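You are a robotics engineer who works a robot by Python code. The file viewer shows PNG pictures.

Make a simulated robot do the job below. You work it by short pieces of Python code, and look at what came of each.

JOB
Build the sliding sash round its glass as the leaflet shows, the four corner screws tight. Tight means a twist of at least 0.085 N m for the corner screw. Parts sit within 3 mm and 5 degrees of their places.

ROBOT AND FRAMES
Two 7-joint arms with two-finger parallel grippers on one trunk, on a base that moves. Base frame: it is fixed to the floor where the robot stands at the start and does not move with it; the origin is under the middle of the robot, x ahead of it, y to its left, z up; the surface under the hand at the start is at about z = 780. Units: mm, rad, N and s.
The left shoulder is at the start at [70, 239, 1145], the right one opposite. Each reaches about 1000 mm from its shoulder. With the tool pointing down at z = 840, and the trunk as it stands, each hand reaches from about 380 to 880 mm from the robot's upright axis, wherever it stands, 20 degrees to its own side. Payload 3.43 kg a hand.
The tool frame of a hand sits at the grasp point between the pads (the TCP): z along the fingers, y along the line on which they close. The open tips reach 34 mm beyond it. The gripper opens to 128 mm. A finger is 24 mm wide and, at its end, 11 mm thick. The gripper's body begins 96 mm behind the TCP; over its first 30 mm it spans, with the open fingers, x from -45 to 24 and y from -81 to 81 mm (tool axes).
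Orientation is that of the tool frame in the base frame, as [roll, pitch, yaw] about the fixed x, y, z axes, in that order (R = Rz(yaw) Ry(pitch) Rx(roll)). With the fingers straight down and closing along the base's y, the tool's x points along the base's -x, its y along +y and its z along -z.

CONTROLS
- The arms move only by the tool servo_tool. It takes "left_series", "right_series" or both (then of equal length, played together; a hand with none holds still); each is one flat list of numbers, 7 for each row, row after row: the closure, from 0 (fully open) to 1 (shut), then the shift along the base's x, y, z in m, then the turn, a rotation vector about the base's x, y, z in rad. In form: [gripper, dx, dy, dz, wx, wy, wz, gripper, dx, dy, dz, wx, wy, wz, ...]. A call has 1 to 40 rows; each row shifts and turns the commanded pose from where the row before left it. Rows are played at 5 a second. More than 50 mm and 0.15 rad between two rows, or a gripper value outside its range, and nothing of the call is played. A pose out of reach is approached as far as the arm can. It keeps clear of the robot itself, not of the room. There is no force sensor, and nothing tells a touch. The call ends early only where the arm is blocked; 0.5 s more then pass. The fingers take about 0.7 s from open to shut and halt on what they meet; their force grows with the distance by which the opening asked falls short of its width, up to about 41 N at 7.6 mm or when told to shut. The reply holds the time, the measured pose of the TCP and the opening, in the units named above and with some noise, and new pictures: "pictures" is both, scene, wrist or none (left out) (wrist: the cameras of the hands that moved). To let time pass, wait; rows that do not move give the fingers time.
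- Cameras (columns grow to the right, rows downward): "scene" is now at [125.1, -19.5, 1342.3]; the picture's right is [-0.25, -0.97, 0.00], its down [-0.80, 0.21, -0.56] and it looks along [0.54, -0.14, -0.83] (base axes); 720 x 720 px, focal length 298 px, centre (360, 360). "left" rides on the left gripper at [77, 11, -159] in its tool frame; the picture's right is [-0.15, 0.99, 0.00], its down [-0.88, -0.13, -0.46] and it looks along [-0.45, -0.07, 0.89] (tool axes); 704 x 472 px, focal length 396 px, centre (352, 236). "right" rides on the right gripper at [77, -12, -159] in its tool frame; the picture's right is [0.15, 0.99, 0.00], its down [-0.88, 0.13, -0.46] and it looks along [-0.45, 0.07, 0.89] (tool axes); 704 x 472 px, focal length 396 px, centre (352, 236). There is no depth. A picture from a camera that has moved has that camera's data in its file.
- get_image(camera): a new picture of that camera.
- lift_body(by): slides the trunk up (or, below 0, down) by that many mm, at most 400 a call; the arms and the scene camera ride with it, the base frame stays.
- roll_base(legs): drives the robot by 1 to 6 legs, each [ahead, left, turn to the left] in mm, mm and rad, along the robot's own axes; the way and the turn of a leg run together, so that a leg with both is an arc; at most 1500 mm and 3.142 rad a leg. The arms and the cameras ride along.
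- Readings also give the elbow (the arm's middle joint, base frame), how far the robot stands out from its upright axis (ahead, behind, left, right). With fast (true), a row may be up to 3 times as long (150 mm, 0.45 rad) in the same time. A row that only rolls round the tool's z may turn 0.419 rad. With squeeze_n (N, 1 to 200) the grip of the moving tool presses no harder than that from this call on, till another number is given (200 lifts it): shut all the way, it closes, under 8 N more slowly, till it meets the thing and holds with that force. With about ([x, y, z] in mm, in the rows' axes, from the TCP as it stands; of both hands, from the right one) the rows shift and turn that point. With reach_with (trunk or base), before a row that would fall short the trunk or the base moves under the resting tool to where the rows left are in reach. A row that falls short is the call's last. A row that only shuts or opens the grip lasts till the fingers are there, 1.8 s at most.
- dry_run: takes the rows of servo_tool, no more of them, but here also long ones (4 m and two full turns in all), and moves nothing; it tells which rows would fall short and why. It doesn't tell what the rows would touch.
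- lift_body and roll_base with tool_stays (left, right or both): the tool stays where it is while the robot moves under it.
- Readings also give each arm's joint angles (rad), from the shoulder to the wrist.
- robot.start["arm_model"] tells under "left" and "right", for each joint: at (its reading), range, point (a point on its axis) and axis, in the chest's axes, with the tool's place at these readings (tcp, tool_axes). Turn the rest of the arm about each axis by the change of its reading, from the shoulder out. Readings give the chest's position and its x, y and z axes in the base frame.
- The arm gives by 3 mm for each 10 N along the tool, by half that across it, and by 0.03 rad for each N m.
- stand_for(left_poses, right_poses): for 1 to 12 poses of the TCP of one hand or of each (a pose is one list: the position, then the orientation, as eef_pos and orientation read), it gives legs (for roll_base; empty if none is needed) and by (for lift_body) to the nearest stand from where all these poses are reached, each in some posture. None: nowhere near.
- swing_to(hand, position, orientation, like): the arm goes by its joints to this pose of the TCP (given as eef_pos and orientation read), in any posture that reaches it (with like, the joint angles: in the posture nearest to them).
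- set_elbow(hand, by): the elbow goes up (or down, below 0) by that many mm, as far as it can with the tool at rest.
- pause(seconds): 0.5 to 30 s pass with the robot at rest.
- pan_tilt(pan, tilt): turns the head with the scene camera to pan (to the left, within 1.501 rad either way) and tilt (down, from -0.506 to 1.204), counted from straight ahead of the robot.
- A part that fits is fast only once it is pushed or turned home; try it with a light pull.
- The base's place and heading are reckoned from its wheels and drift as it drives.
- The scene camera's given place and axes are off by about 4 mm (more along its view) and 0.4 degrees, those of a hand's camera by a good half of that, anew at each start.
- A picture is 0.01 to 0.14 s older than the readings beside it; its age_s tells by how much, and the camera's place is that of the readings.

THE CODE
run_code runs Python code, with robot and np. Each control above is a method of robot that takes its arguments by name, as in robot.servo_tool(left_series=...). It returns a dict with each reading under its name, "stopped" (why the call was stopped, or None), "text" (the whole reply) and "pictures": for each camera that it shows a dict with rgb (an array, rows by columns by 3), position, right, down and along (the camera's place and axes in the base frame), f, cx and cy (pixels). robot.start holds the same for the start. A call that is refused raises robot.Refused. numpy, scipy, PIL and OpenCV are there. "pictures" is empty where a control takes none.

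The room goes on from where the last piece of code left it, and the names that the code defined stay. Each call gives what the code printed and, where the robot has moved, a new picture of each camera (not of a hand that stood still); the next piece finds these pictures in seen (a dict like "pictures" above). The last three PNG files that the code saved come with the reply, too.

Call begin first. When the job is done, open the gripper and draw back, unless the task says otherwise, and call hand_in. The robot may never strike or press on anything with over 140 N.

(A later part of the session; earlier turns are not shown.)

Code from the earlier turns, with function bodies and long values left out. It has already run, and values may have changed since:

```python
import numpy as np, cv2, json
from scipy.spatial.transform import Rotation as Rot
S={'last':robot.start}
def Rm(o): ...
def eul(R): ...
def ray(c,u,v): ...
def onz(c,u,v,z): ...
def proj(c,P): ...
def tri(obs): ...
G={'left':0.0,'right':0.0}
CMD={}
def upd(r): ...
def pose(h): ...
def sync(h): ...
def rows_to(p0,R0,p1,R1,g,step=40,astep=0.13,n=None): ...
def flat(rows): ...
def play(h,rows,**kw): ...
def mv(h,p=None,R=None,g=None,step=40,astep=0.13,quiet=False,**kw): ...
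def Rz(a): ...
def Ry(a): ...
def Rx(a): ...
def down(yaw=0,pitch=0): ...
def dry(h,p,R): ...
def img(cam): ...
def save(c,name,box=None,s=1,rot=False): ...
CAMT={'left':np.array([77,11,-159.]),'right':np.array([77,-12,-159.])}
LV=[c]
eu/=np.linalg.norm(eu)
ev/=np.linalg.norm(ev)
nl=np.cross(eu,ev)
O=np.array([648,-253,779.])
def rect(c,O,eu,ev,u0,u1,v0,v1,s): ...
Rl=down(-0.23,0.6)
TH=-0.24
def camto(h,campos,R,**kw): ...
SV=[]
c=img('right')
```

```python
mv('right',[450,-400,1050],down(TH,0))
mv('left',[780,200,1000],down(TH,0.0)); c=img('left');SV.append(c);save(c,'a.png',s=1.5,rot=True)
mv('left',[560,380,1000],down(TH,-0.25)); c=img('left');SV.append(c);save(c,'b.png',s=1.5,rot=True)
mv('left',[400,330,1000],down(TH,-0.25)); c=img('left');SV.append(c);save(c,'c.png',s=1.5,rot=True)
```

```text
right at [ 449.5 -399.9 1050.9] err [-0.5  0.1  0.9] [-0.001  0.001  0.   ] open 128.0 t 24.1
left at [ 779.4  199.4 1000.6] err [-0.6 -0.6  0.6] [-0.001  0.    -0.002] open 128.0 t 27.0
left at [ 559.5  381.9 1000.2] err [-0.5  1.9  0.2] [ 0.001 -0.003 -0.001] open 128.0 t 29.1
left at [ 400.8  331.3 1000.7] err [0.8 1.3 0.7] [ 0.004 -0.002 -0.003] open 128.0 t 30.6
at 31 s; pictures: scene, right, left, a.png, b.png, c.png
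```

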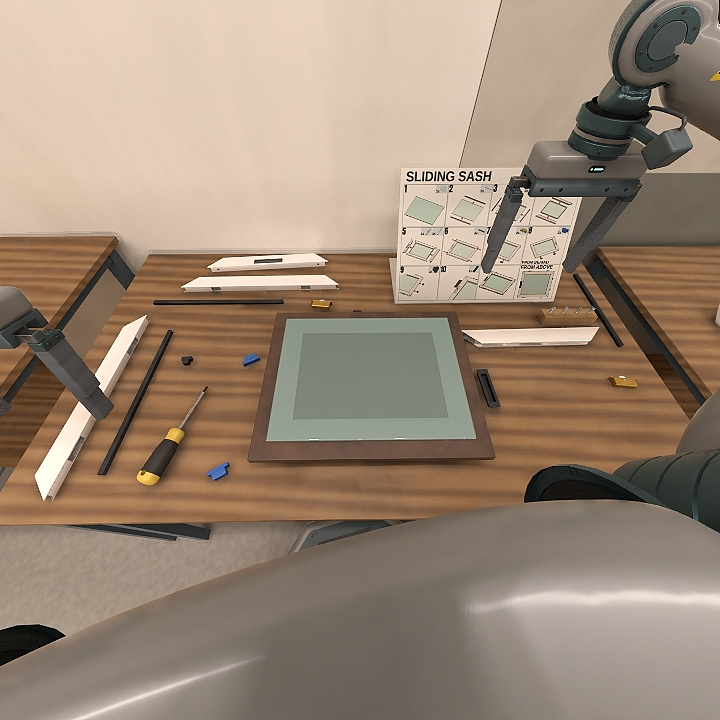

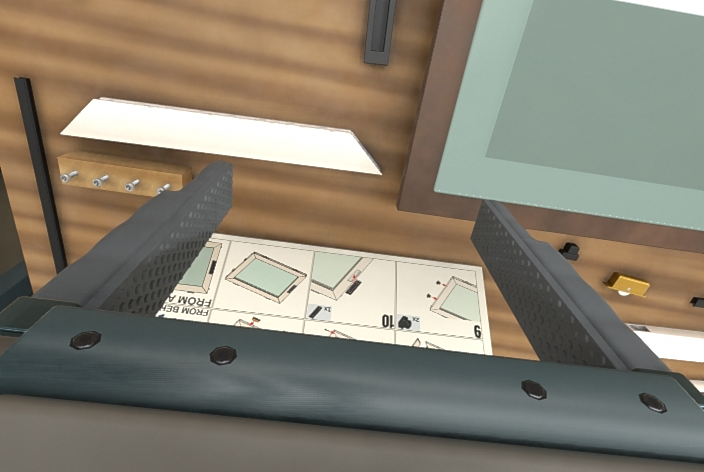

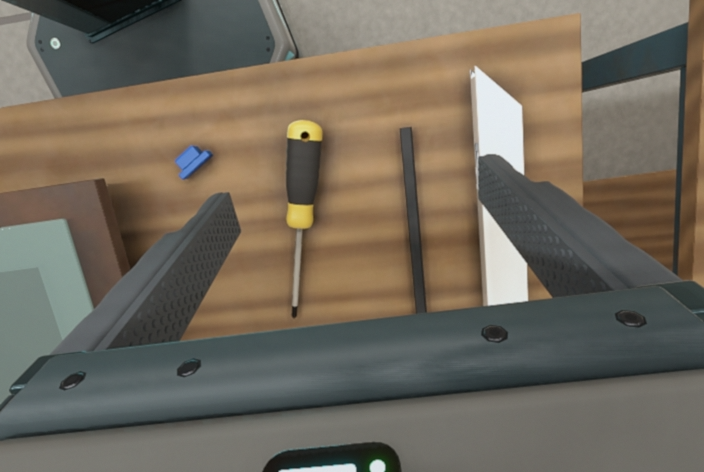

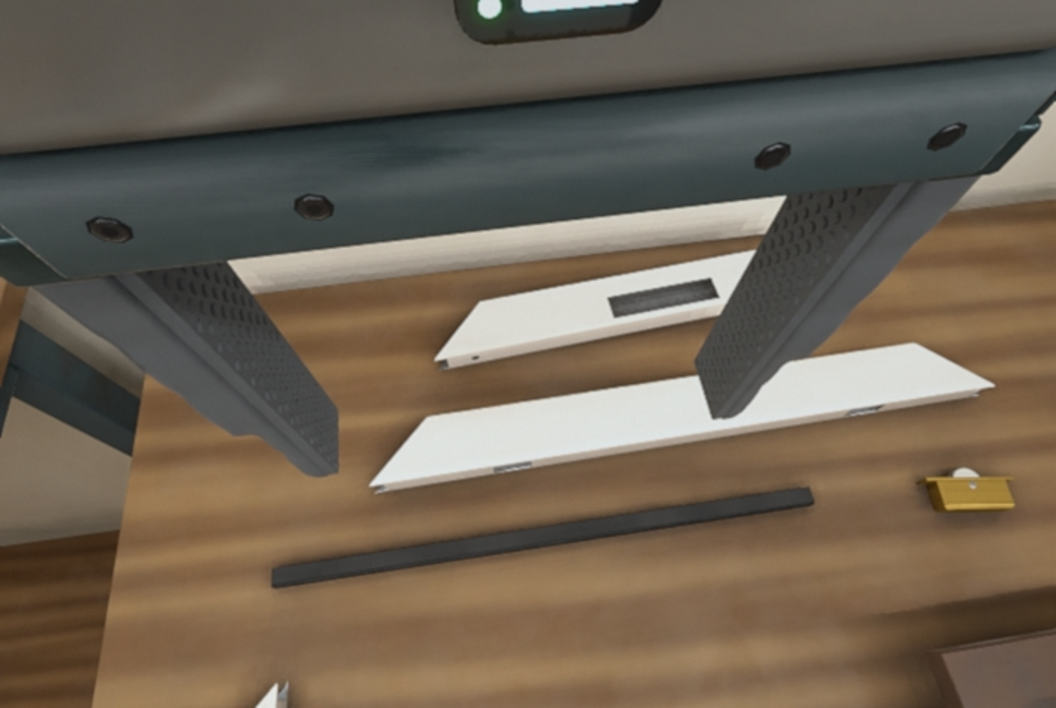

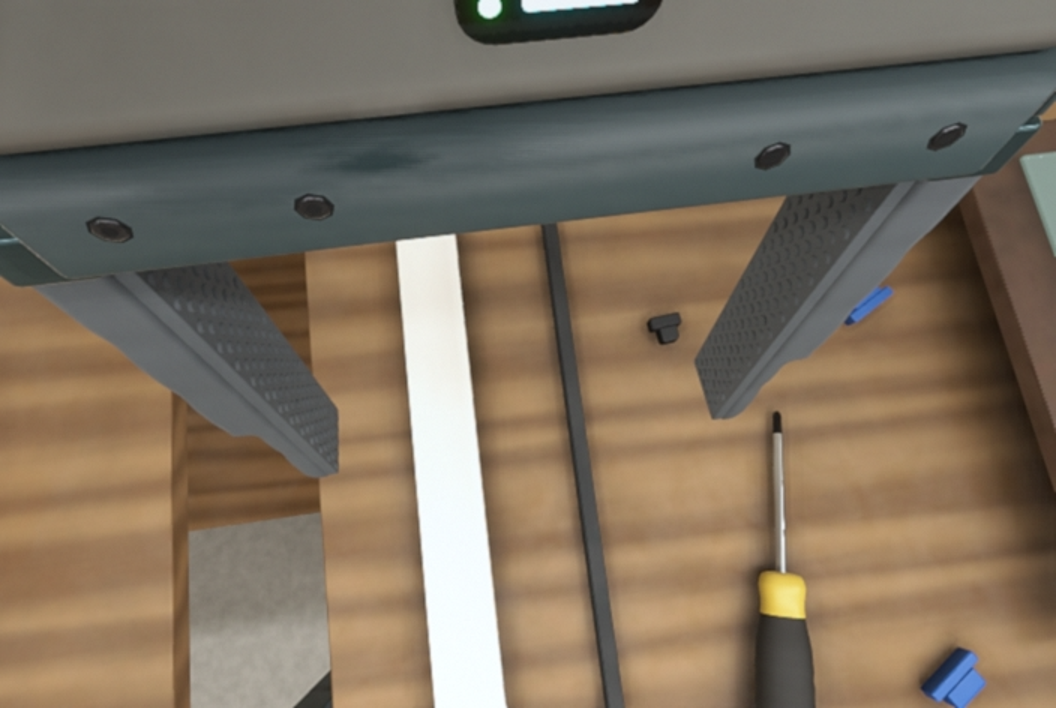

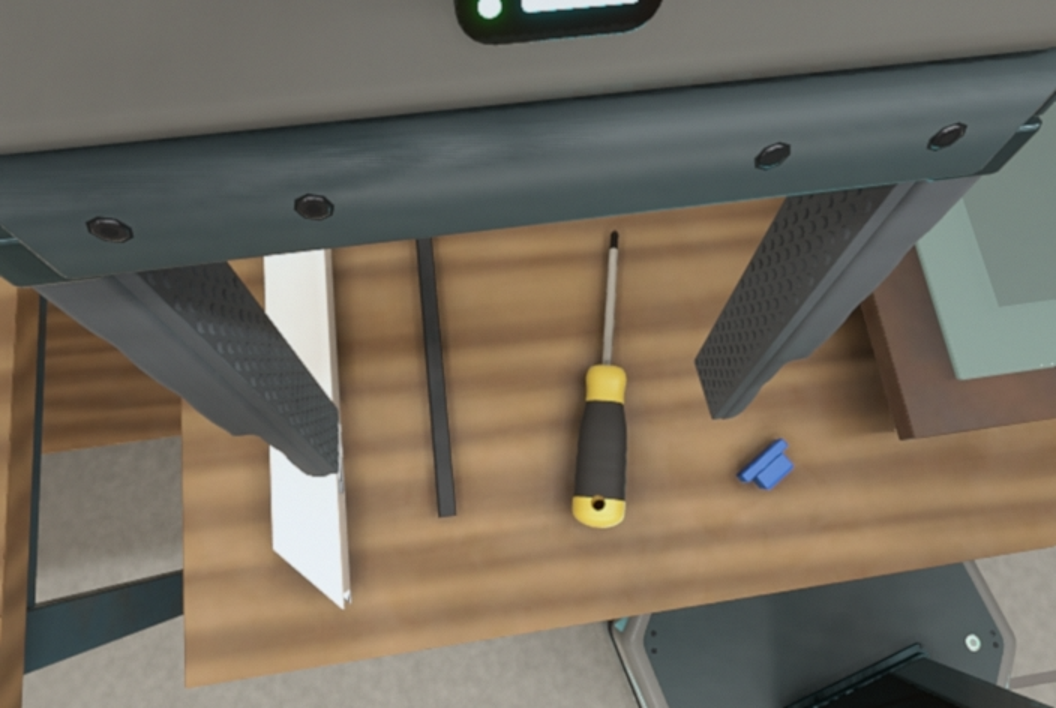

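```python
mv('right',[600,-450,1200],down(TH,0))
print(dry('right',[800,-480,1180],down(TH,0)))
mv('right',[820,-480,1180],down(TH,0)); c=img('right');SV.append(c);save(c,'a.png',s=1.5,rot=True)
print(S['last']['text'])
```

```text
right at [ 598.  -450.  1202.7] err [-2.   0.   2.7] [0.004 0.002 0.002] open 128.0 t 32.3
right hand would fall short: row 5, 6 (row 5: joint 7 at its end (1 is at the shoulder); short by 21.0 mm and 0.0 rad; the last pose is in reach with the trunk moved by 200.0 mm; with reach_with the robot looks for a place from which the rows are in reach)
right at [ 746.5 -469.2 1187. ] err [-73.5  10.8   7. ] [-0.003 -0.004  0.002] open 128.0 t 34.8
t: 34.8
left_eef_pos: [400.5, 332.8, 1000.3]
left_orientation: [3.138, -0.248, 2.901]
left_opening: 128.0
left_joint angles: [1.857, 1.11, -1.649, 2.248, -1.168, 1.784, -2.218]
left_elbow: [283.2, 609.4, 1205.0]
right_eef_pos: [746.5, -469.2, 1187.0]
right_orientation: [-3.14, 0.005, 2.904]
right_opening: 128.0
right_joint angles: [1.977, 0.492, -1.613, 0.424, -1.564, 1.95, -2.978]
right_elbow: [429.9, -414.1, 1298.2]
right hand out of reach, approached as far as the arm can: row 5 (row 5: joint 7 at its end (1 is at the shoulder); short by 37.0 mm and 0.0 rad)
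right joints allow a turn about the tool's z of: [5.934, 0.0]
trunk travel left (down, up): [-625.0, 315.0]
robot x, y, heading: [1.5, 0.1, 0.001]
stands out: [794.0, 299.0, 680.0, 550.0]
chest position: [4.5, 0.1, 1143.4]
chest axes: [[1.0, 0.0, -0.0041], [0.0, 1.0, -0.0001], [0.0041, 0.0001, 1.0]]
head pan, tilt: [-0.255, 0.969]
at 35 s; pictures: scene, right, a.png
```

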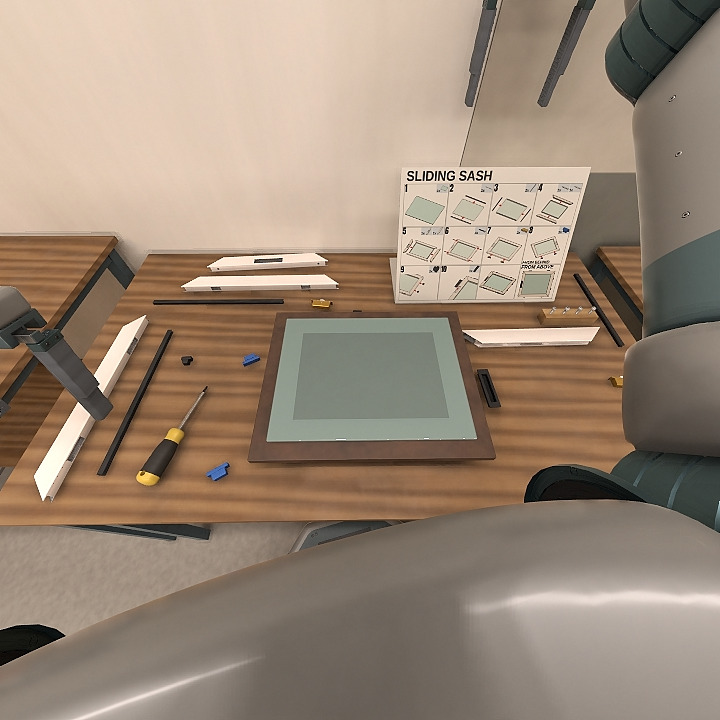

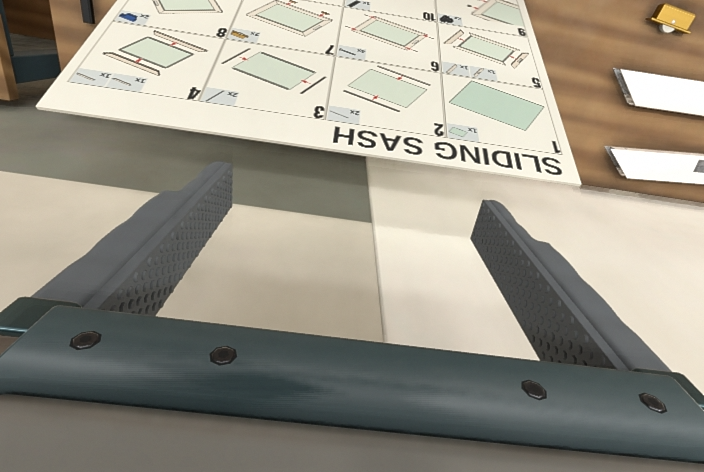

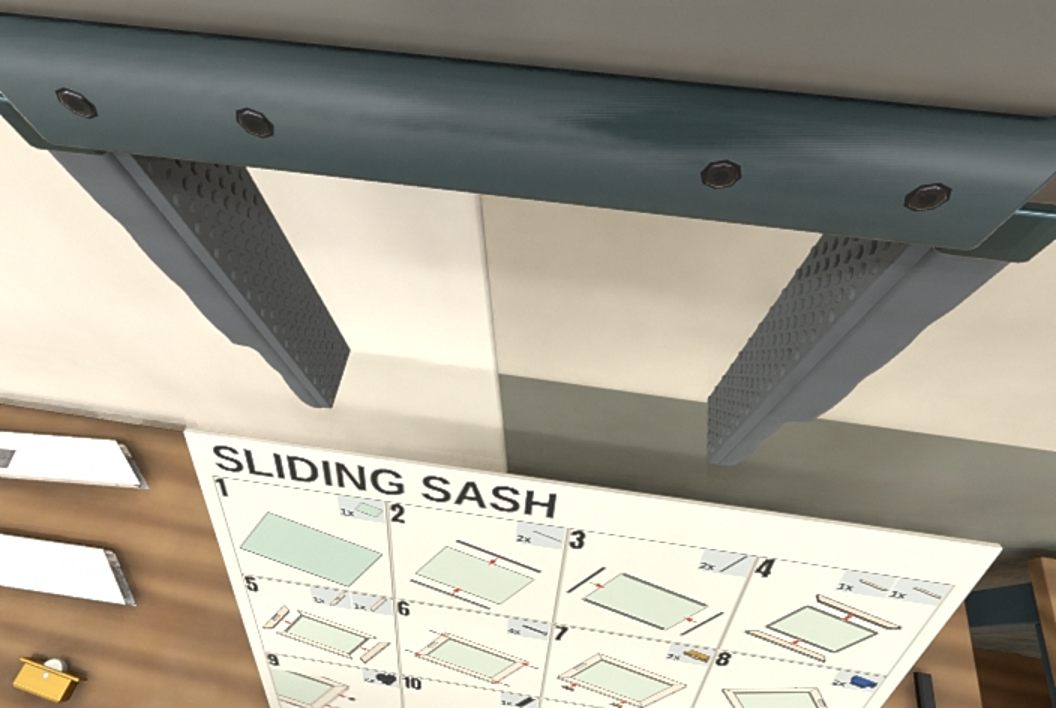

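```python
def mv(h,p=None,R=None,g=None,step=40,astep=0.13,quiet=False,n=None,**kw):
    p0,R0=CMD[h]
    p=p0 if p is None else np.array(p,float); R=R0 if R is None else R
    if g is not None: G[h]=g
    r=play(h,rows_to(p0,R0,p,R,G[h],step,astep,n),**kw)
    CMD[h]=(p.copy(),R.copy())
    pm,Rr=pose(h)
    e=pm-p; ea=Rot.from_matrix(Rr@R.T).as_rotvec()
    if not quiet: print(h,'at',pm.round(1),'err',e.round(1),ea.round(3),'open',r[h+'_opening'],'t',r['t'])
    if r.get('stopped') or 'out of reach' in r['text']:
        print(r['text']); sync(h); raise RuntimeError('move fell short')
    return r
def play(h,rows,**kw):
    r=None
    for i in range(0,len(rows),40):
        r=upd(robot.servo_tool(**{h+'_series':flat(rows[i:i+40])},**kw))
        if r.get('stopped') or 'out of reach' in r['text']: break
    return r
sync('right')
mv('right',[520,-150,1120],down(0.3,0))
r=upd(robot.pan_tilt(pan=-1.0,tilt=0.75));save(r['pictures']['scene'],'a.png',s=1.5)
r=upd(robot.pan_tilt(pan=0.6,tilt=0.75));save(r['pictures']['scene'],'b.png',s=1.5)
r=upd(robot.pan_tilt(pan=-0.255,tilt=0.969))
```

```text
right at [ 520.9 -149.4 1120.6] err [0.9 0.6 0.6] [ 0.004  0.005 -0.007] open 128.0 t 38.2
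at 43 s; pictures: scene, right, a.png, b.png
```

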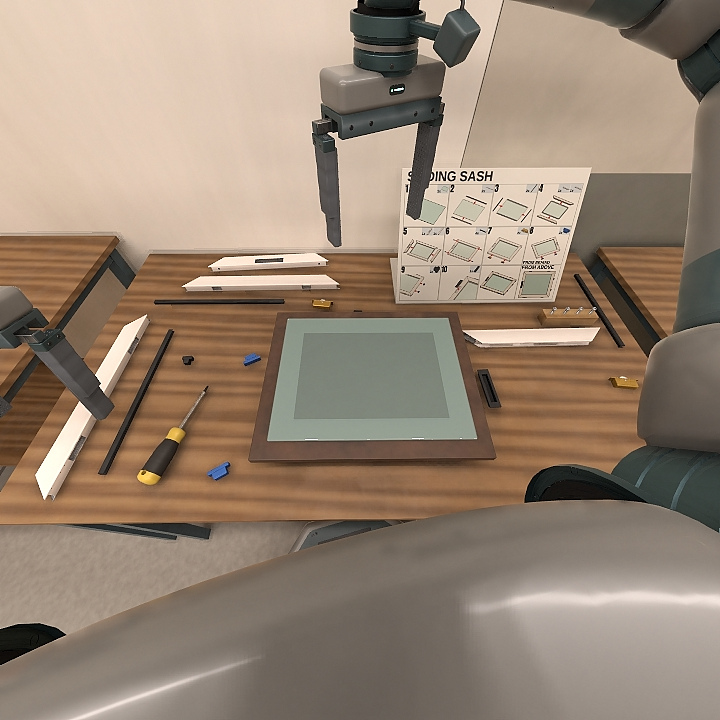

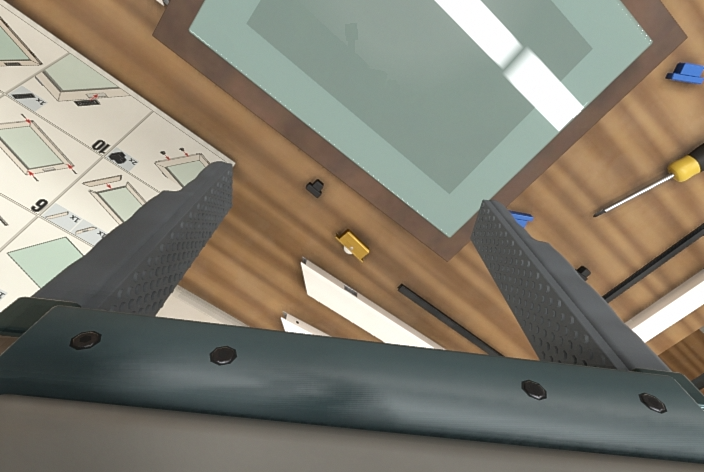

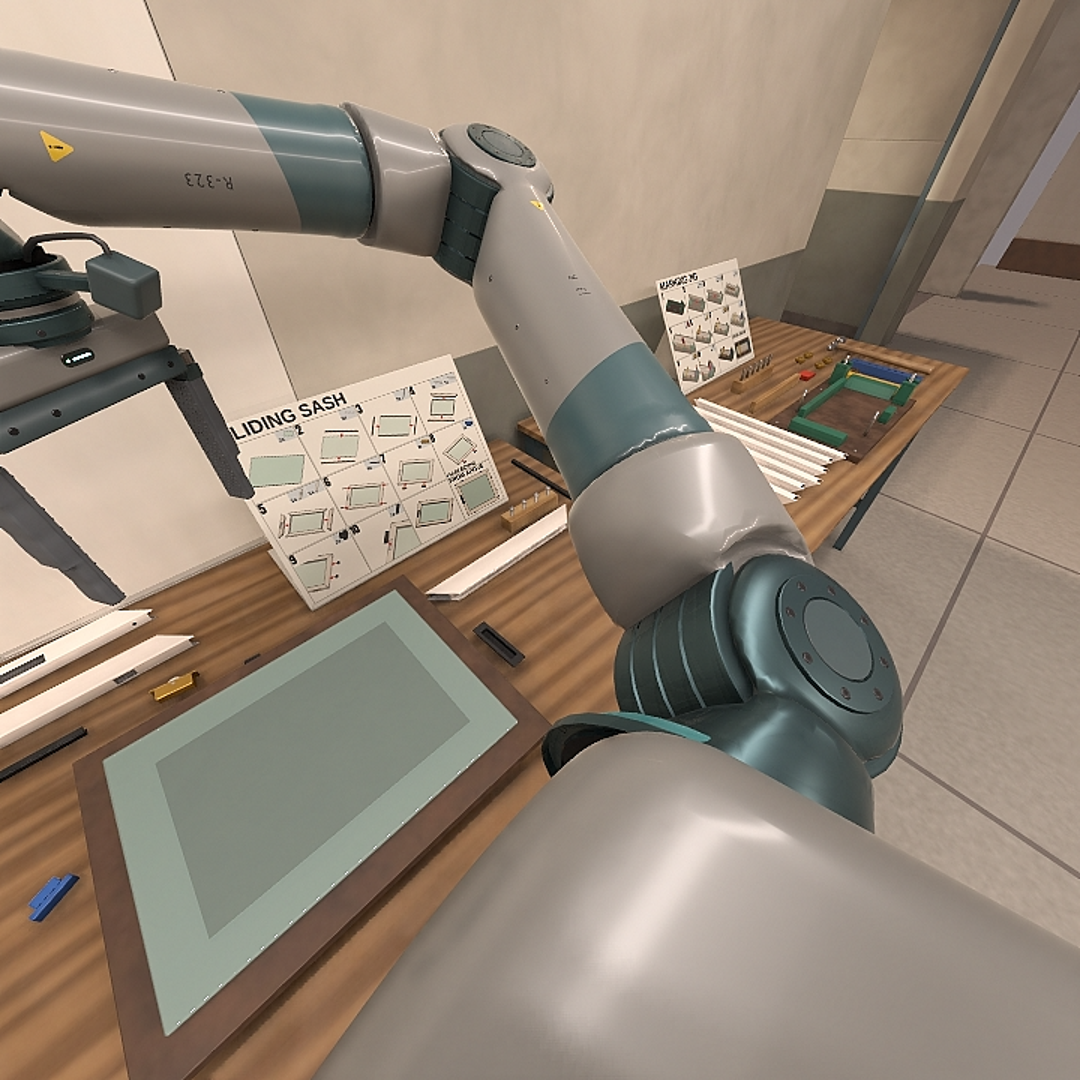

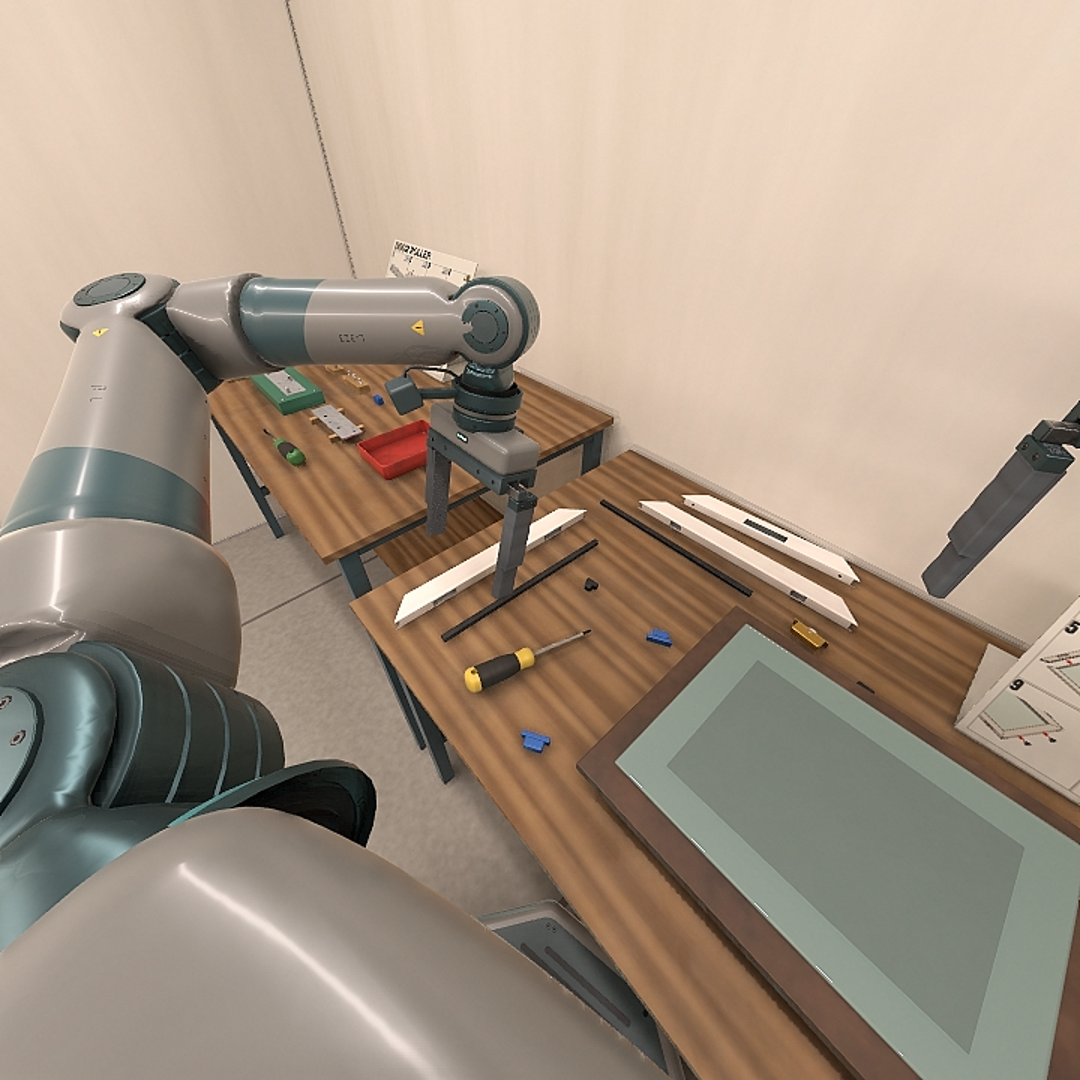

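```python
c=img('scene')
ex=Rz(TH)@[1,0,0];ey=Rz(TH)@[0,1,0]
def ortho(c,z,x0,x1,y0,y1,s,th=None,grid=50,org=(0,0)):
    th=TH if th is None else th
    ex=Rz(th)@[1,0,0];ey=Rz(th)@[0,1,0]
    im=rect(c,np.array([org[0],org[1],z]),-ey,ex,-y1,-y0,x0,x1,s).copy()
    if grid:
        for X in np.arange(np.ceil(x0/grid)*grid,x1,grid):
            v=int(round((x1-X)*s));cv2.line(im,(0,v),(12,v),(255,0,0),1);cv2.putText(im,str(int(X)),(14,v+4),0,0.4,(255,0,0),1)
            for Y in np.arange(np.ceil(y0/grid)*grid,y1,grid):
                u=int(round((y1-Y)*s));cv2.circle(im,(u,v),1,(255,0,0),-1)
        for Y in np.arange(np.ceil(y0/grid)*grid,y1,grid):
            u=int(round((y1-Y)*s));cv2.line(im,(u,0),(u,12),(255,0,0),1);cv2.putText(im,str(int(Y)),(u-12,24),0,0.4,(255,0,0),1)
    return im
save(ortho(c,780,150,950,-750,700,1),'a.png')
```

```text
at 43 s; pictures: a.png
```

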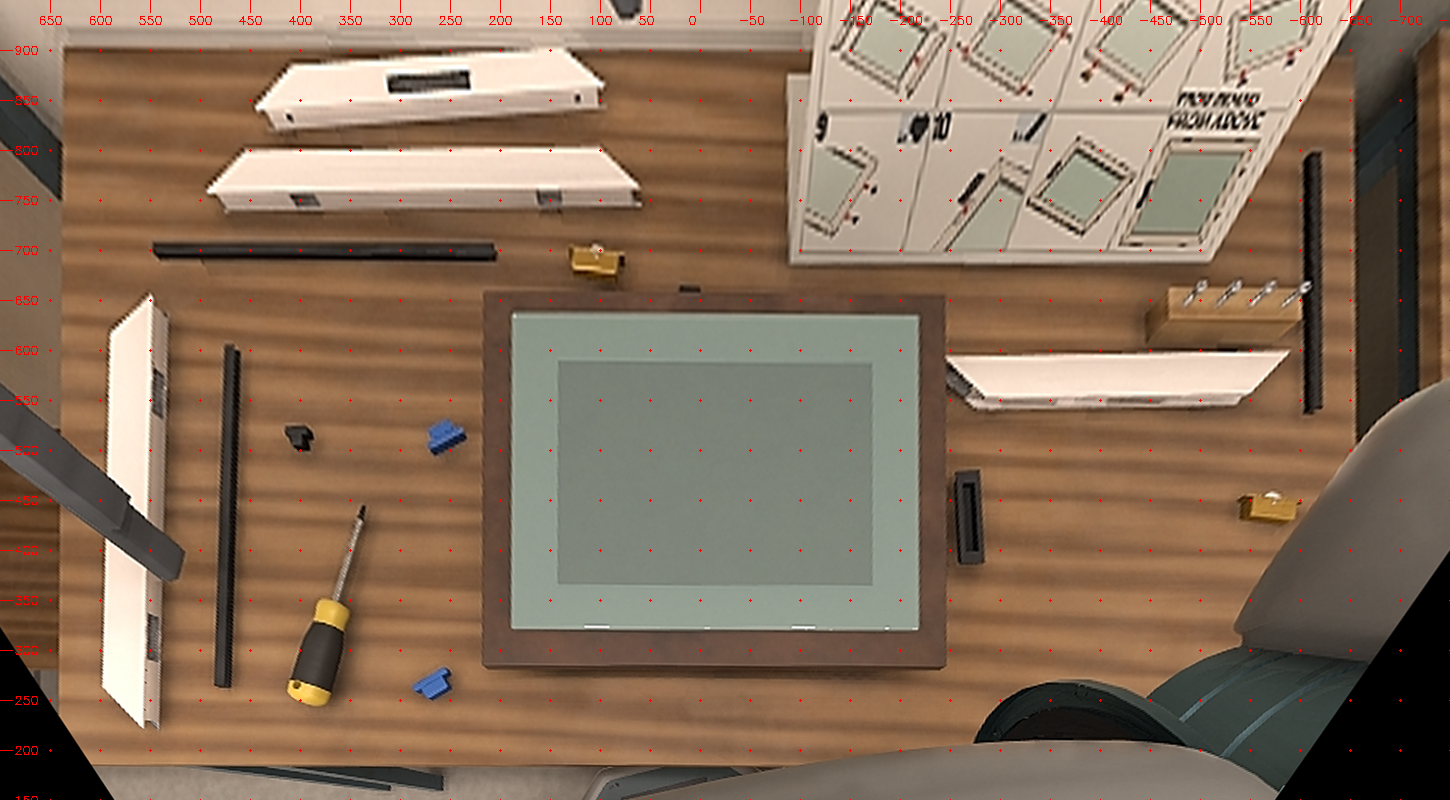

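```python
TH=-0.243
def W(x,y,z): return Rz(TH)@np.array([x,y,z],float)
def toW(p): return np.array(p,float)@Rz(TH)
def dn(yaw=0,pitch=0): return down(TH+yaw,pitch)
mv('right',W(450,-400,1100),dn(0.3))
print(dry('left',W(780,130,940),dn(-1.2,0.3)))
```

```text
right at [ 344.  -490.2 1099.4] err [ 3.5  6.3 -0.6] [ 0.007 -0.002  0.006] open 128.0 t 48.1
t: 48.1
left_eef_pos: [398.7, 330.5, 1000.1]
left_orientation: [3.138, -0.248, 2.901]
left_opening: 128.0
left_joint angles: [1.843, 1.11, -1.649, 2.244, -1.178, 1.78, -2.222]
left_elbow: [284.8, 608.4, 1203.4]
right_eef_pos: [344.0, -490.2, 1099.4]
right_orientation: [3.135, 0.002, -3.079]
right_opening: 128.0
right_joint angles: [2.742, 1.545, -2.143, 2.194, -1.171, 2.023, -2.47]
right_elbow: [100.5, -665.2, 1177.0]
right hand out of reach, approached as far as the arm can: row 10 (row 10: joint 1, 6 at its end (1 is at the shoulder); short by 8.0 mm and 0.0 rad)
right joints allow a turn about the tool's z of: [5.411, -0.524]
trunk travel left (down, up): [-625.0, 315.0]
robot x, y, heading: [1.5, 0.1, 0.001]
stands out: [514.0, 299.0, 679.0, 741.0]
chest position: [2.8, -1.0, 1147.1]
chest axes: [[1.0, 0.0, -0.0023], [0.0, 1.0, 0.0005], [0.0023, -0.0005, 1.0]]
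head pan, tilt: [-0.253, 0.97]
Traceback (most recent call last):
  File "code13", line 6, in <module>
    mv('right',W(450,-400,1100),dn(0.3))
    ~~^^^^^^^^^^^^^^^^^^^^^^^^^^^^^^^^^^
  File "code11", line 12, in mv
    print(r['text']); sync(h); raise RuntimeError('move fell short')
                               ^^^^^^^^^^^^^^^^^^^^^^^^^^^^^^^^^^^^^
RuntimeError: move fell short
at 48 s; pictures: scene, right
```

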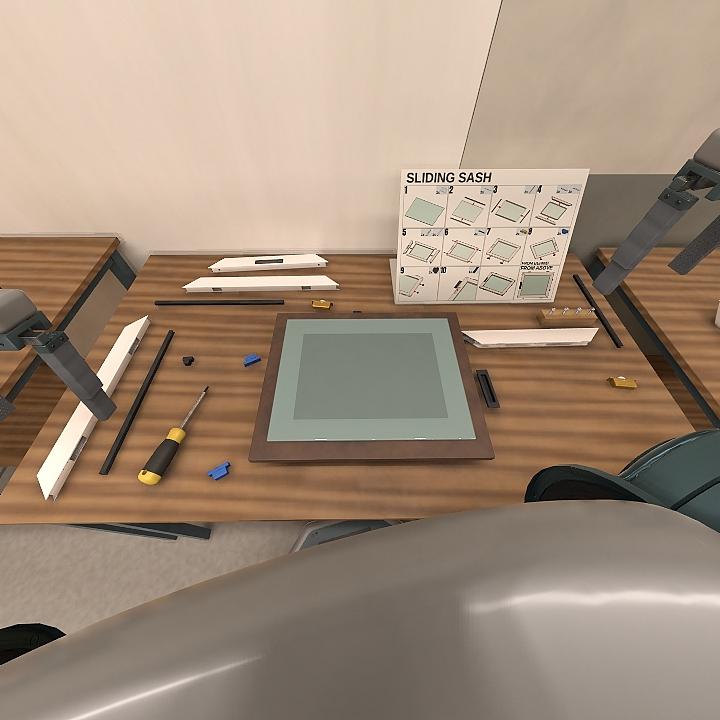

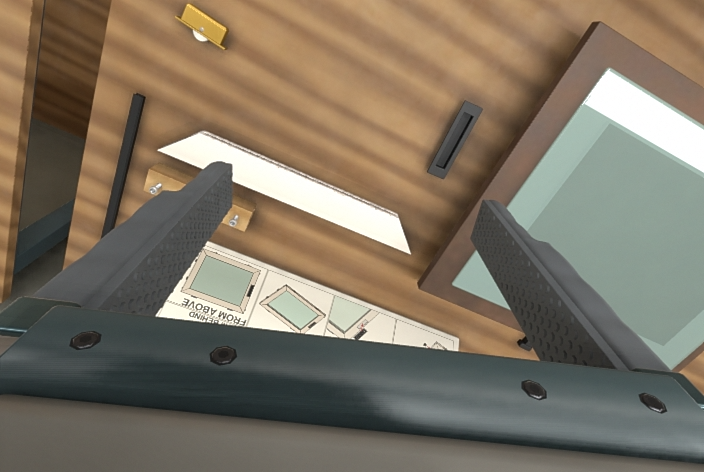

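```python
AM=robot.start['arm_model']
def fk(h,q,allp=False):
    m=AM[h];R=np.eye(3);t=np.zeros(3);pts=[];axs=[]
    for i in range(7):
        a=np.array(m['axis'][i]);a=a/np.linalg.norm(a);p=np.array(m['point'][i])
        pts.append(R@p+t);axs.append(R@a)
        Ri=Rot.from_rotvec(a*(q[i]-m['at'][i])).as_matrix()
        t=R@(p-Ri@p)+t;R=R@Ri
    T=np.array(m['tool_axes']).T
    if allp: return R@np.array(m['tcp'])+t,R@T,np.array(pts),np.array(axs)
    return R@np.array(m['tcp'])+t,R@T
def chest():
    r=S['last'];return np.array(r['chest position']),np.array(r['chest axes']).T
for h in ('left','right'):
    p,R=fk(h,S['last'][h+'_joint angles']);cp,cR=chest()
    print(cR@p+cp,pose(h)[0],Rot.from_matrix(cR@R@pose(h)[1].T).as_rotvec())
r=upd(robot.lift_body(by=120));sync('left');sync('right');print(r['text'])
print(dry('left',W(780,130,940),dn(-1.2,0.3)))
```

```text
[ 395.606  332.267 1000.434] [ 398.7  330.5 1000.1] [-0.002 -0.002  0.   ]
[ 340.672 -489.338 1101.562] [ 344.  -490.2 1099.4] [-0.002 -0.005  0.001]
t: 50.2
left_eef_pos: [398.9, 330.4, 1119.4]
left_orientation: [3.137, -0.248, 2.901]
left_opening: 128.0
left_joint angles: [1.854, 1.108, -1.651, 2.244, -1.169, 1.782, -2.22]
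left_elbow: [279.0, 609.7, 1325.2]
right_eef_pos: [344.9, -490.3, 1219.9]
right_orientation: [3.135, 0.0, -3.079]
right_opening: 128.0
right_joint angles: [2.805, 1.538, -2.204, 2.19, -1.166, 2.023, -2.47]
right_elbow: [102.9, -666.1, 1295.7]
trunk travel left (down, up): [-748.0, 192.0]
robot x, y, heading: [1.5, 0.1, 0.001]
stands out: [515.0, 299.0, 679.0, 741.0]
chest position: [2.8, -0.5, 1265.1]
chest axes: [[1.0, 0.0, -0.0025], [0.0, 1.0, 0.0005], [0.0025, -0.0005, 1.0]]
head pan, tilt: [-0.253, 0.97]
left hand would fall short: row 10, 11, 12, 13, 14, 15 (row 10: joint 7 at its end (1 is at the shoulder); short by 30.0 mm and 0.07 rad; another posture of the arm reaches the last pose; with reach_with the robot looks for a place from which the rows are in reach)
at 50 s; pictures: scene, right, left
```

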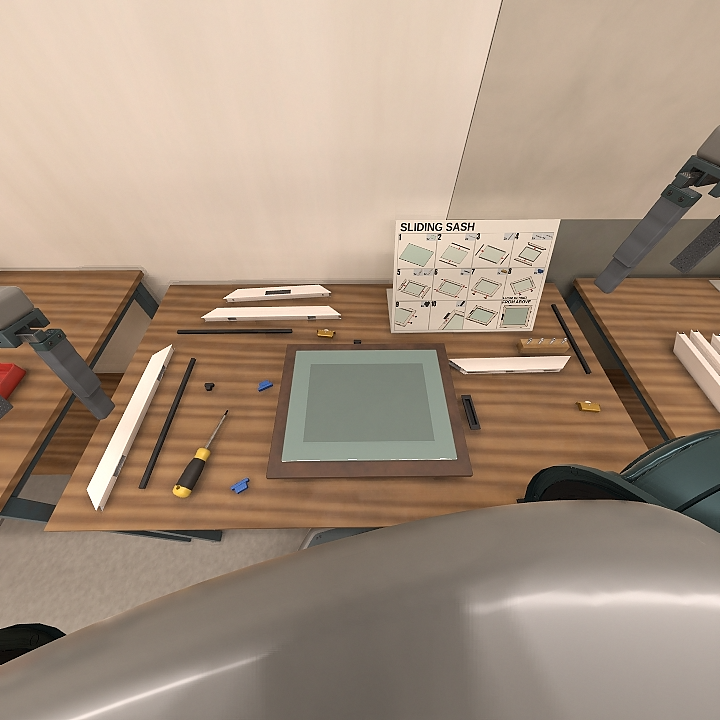

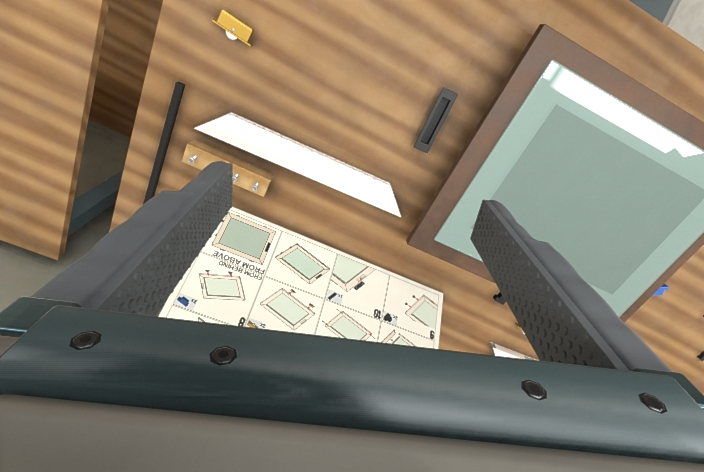

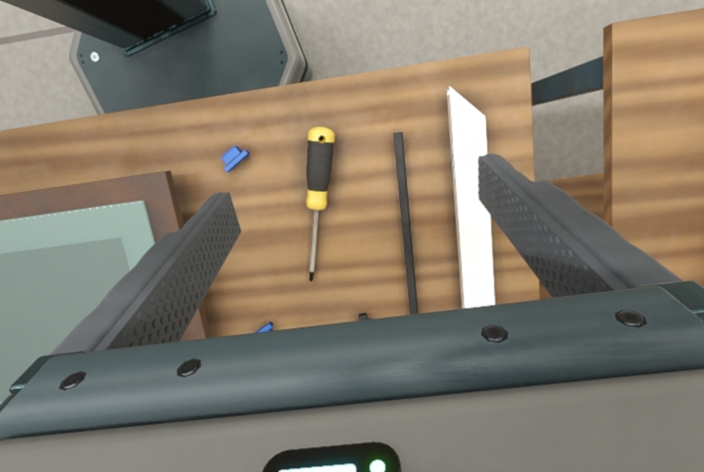

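```python
def path_rows(h,p,R,extra=0,step=40,astep=0.13,g=None,start=None):
    # swing the z axis the short way, twist about the tool's z by twist+extra*2pi
    p0,R0=CMD[h] if start is None else start
    g=G[h] if g is None else g
    z0,z1=R0[:,2],R[:,2];cr=np.cross(z0,z1);s=np.linalg.norm(cr)
    sw=cr/s*np.arctan2(s,z0@z1) if s>1e-9 else np.zeros(3)
    Rs=Rot.from_rotvec(sw).as_matrix()@R0;D=Rs.T@R
    tw=np.arctan2(D[1,0],D[0,0])+extra*2*np.pi
    d=np.array(p,float)-p0
    n=max(1,int(np.ceil(max(np.linalg.norm(d)/step,np.hypot(np.linalg.norm(sw),tw)/astep))))
    rows=[];Rp=R0
    for i in range(1,n+1):
        Ri=Rot.from_rotvec(sw*i/n).as_matrix()@R0@Rz(tw*i/n)
        rows.append([g,*(d/n/1000),*Rot.from_matrix(Ri@Rp.T).as_rotvec()]);Rp=Ri
    return rows,tw
def drows(h,rows):
    k=int(np.ceil(len(rows)/40));out=[]
    for i in range(0,len(rows),k):
        ch=rows[i:i+k];Rr=Rot.identity()
        for r in ch: Rr=Rot.from_rotvec(r[4:])*Rr
        out.append([ch[0][0],*np.sum([r[1:4] for r in ch],0),*Rr.as_rotvec()])
    return robot.dry_run(**{h+'_series':flat(out)})['text']
def go(h,p=None,R=None,extra=None,step=40,astep=0.13,test=False,quiet=False,**kw):
    p=CMD[h][0] if p is None else np.array(p,float);R=CMD[h][1] if R is None else R
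    rows,tw=path_rows(h,p,R,0,step,astep)
    opts=[0,-int(np.sign(tw))] if extra is None else [extra]
    for e in opts:
        rows,tw=path_rows(h,p,R,e,step,astep);t=drows(h,rows)
        if 'every row is in reach' in t: break
        print('extra',e,t)
    else:
        if test: return False
        raise RuntimeError('not in reach')
    if test: print('ok extra',e);return True
    r=play(h,rows,**kw);CMD[h]=(p.copy(),R.copy())
    pm,Rr=pose(h)
    if not quiet: print(h,'W',toW(pm).round(1),'err',toW(pm-p).round(1),Rot.from_matrix(Rr@R.T).as_rotvec().round(3),'q',np.round(r[h+'_joint angles'],2),'t',r['t'])
    if r.get('stopped') or 'out of reach' in r['text']:
        print(r['text']); sync(h); raise RuntimeError('move fell short')
    return r
go('left',W(550,300,1050),dn(2.6,0))
go('left',W(760,100,960),dn(-1.9,0.45),test=True)
go('left',W(760,100,960),dn(-2.2,0.3),test=True)
```

```text
left W [ 551.1  300.8 1052. ] err [1.1 0.8 2. ] [ 0.004 -0.003  0.005] q [ 1.8   0.58 -1.85  1.77 -1.42  1.39  0.37] t 55.0
extra 0 left hand would fall short: row 14, 15 (row 14: the arm is stretched; short by 7.0 mm and 0.035 rad; no clear posture reaches the last pose from here; it does with the base 100.0 mm ahead and 0.0 to the left; it does with the tool turned by [0.14, -0.489, 0.157] rad about the base axes; with reach_with the robot looks for a place from which the rows are in reach)
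extra 1 left hand would fall short: row 24, 25, 26, 27, 28, 29, 30, 31, 32, 33, 34, 35 (row 24: joint 7 at its end (1 is at the shoulder); short by 4.0 mm and 0.052 rad; no clear posture reaches the last pose from here; it does with the base 100.0 mm ahead and 0.0 to the left; it does with the tool turned by [0.14, -0.489, 0.157] rad about the base axes; with reach_with the robot looks for a place from which the rows are in reach)
extra 0 left hand would fall short: row 11, 12 (row 11: the arm is stretched; short by 12.0 mm and 0.052 rad; no clear posture reaches the last pose from here; it does with the base 100.0 mm ahead and 0.0 to the left; it does with the tool turned by [-0.035, -0.506, 0.105] rad about the base axes; with reach_with the robot looks for a place from which the rows are in reach)
extra 1 left hand would fall short: row 25, 26, 27, 28, 29, 30, 31, 32, 33, 34, 35, 36, 37 (row 25: joint 7 at its end (1 is at the shoulder); short by 8.0 mm and 0.122 rad; no clear posture reaches the last pose from here; it does with the base 100.0 mm ahead and 0.0 to the left; it does with the tool turned by [-0.035, -0.506, 0.105] rad about the base axes; with reach_with the robot looks for a place from which the rows are in reach)
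at 55 s; pictures: scene, left
```

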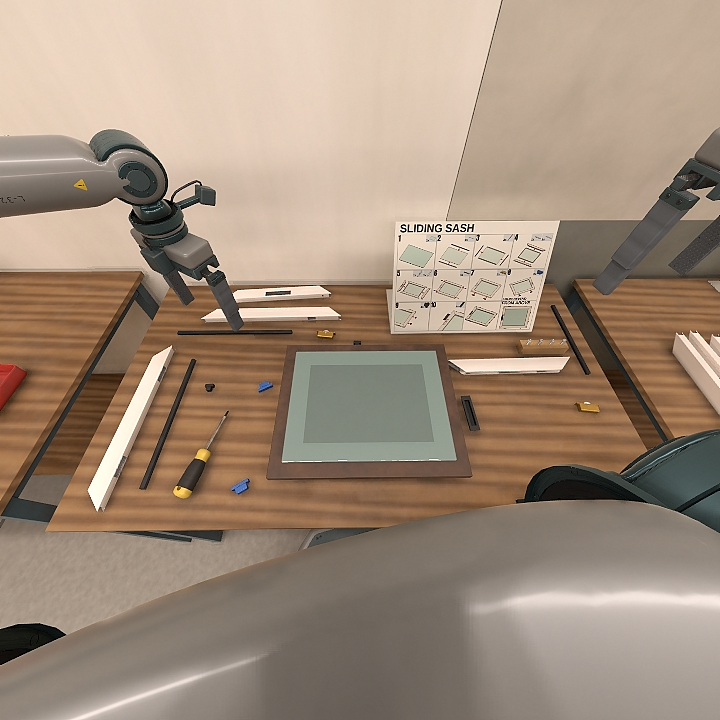

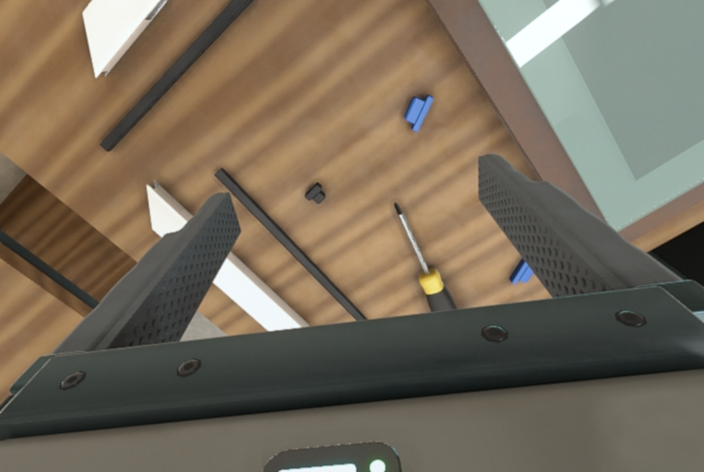

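```python
go('left',W(480,300,930),dn(1.9,-1.3))
c=img('left');SV.append(c);save(c,'a.png',s=2)
go('left',W(800,40,930),dn(2.1,-1.3))
c=img('left');SV.append(c);save(c,'b.png',s=2)
```

```text
left W [480.2 301.  931. ] err [0.2 1.  1. ] [-0.003  0.004  0.004] q [ 0.75  1.02 -1.19  1.74 -0.58  0.76 -1.66] t 57.9
left W [800.2  40.7 930.5] err [0.2 0.7 0.5] [0.001 0.002 0.007] q [ 1.07  0.12 -1.3   0.86 -0.74  0.56 -1.47] t 60.8
at 61 s; pictures: scene, left, a.png, b.png
```

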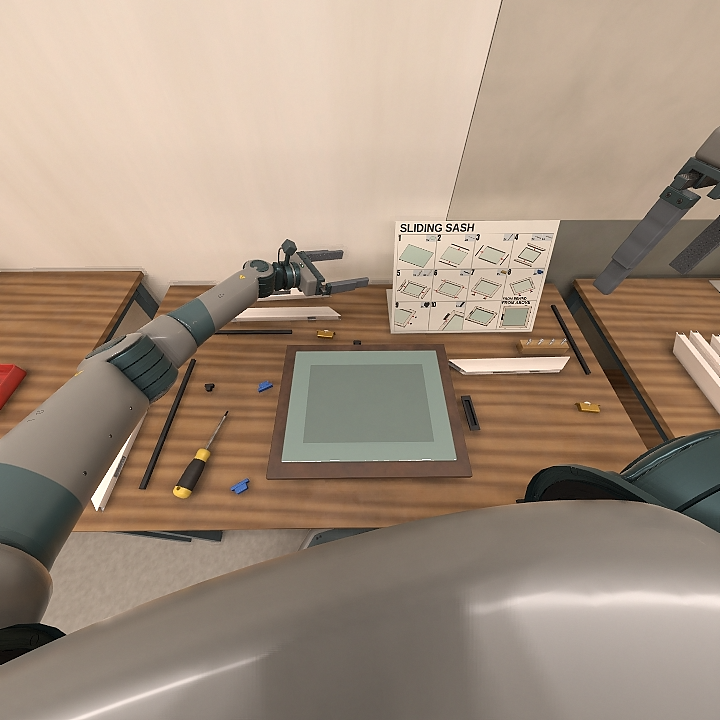

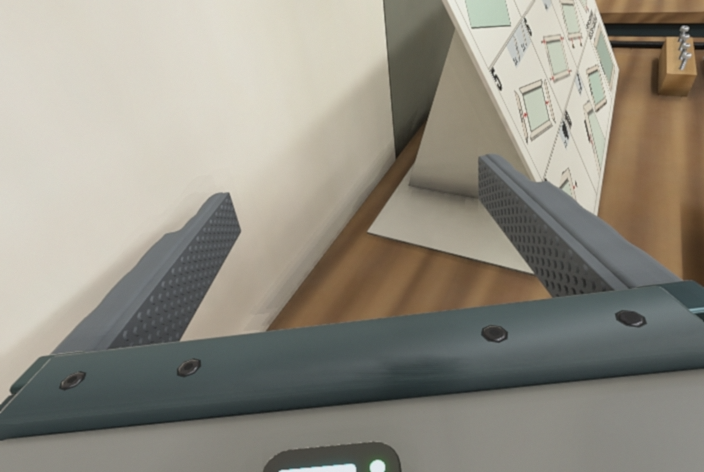

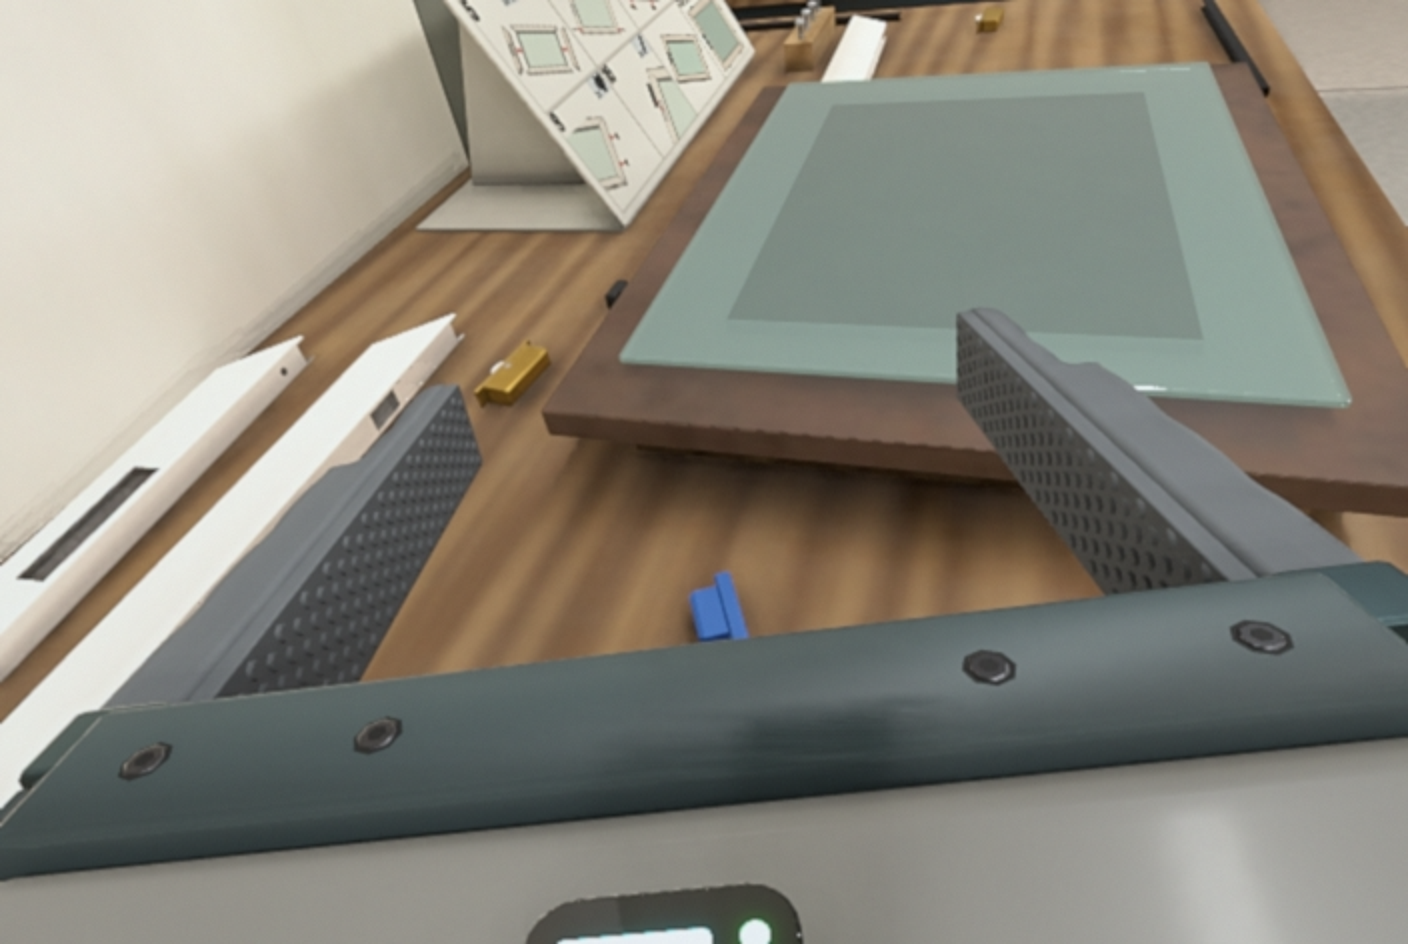

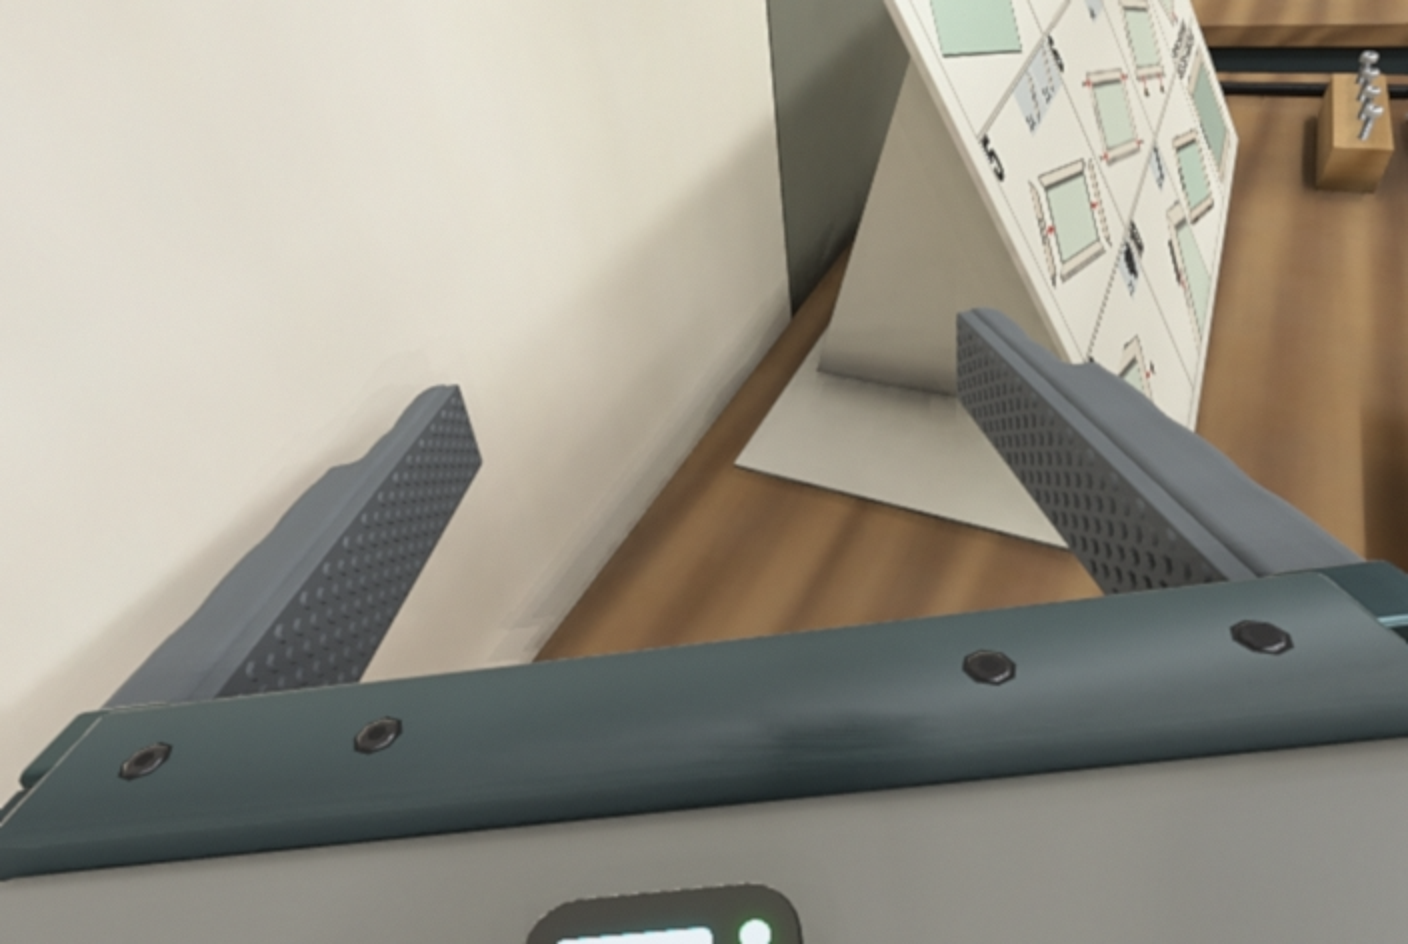

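```python
go('left',W(560,260,950),dn(1.9,-1.0))
go('left',W(480,380,950),dn(0.5,0.0))
go('left',W(330,500,850),dn(0,0.75),test=True)
go('left',W(420,300,860),dn(-1.0,0.95),test=True)
go('left',W(330,270,860),dn(-0.7,0.95),test=True)
```

```text
left W [559.7 261.  952.4] err [-0.3  1.   2.4] [-0.001 -0.001  0.012] q [ 1.27  0.87 -1.65  1.72 -0.87  0.61 -1.2 ] t 63.2
left W [479.7 379.5 950.3] err [-0.3 -0.5  0.3] [-0.009 -0.     0.001] q [ 1.71  0.81 -1.99  1.94 -1.59  1.24 -1.77] t 66.4
ok extra 0
ok extra 0
ok extra 0
at 66 s; pictures: scene, left
```

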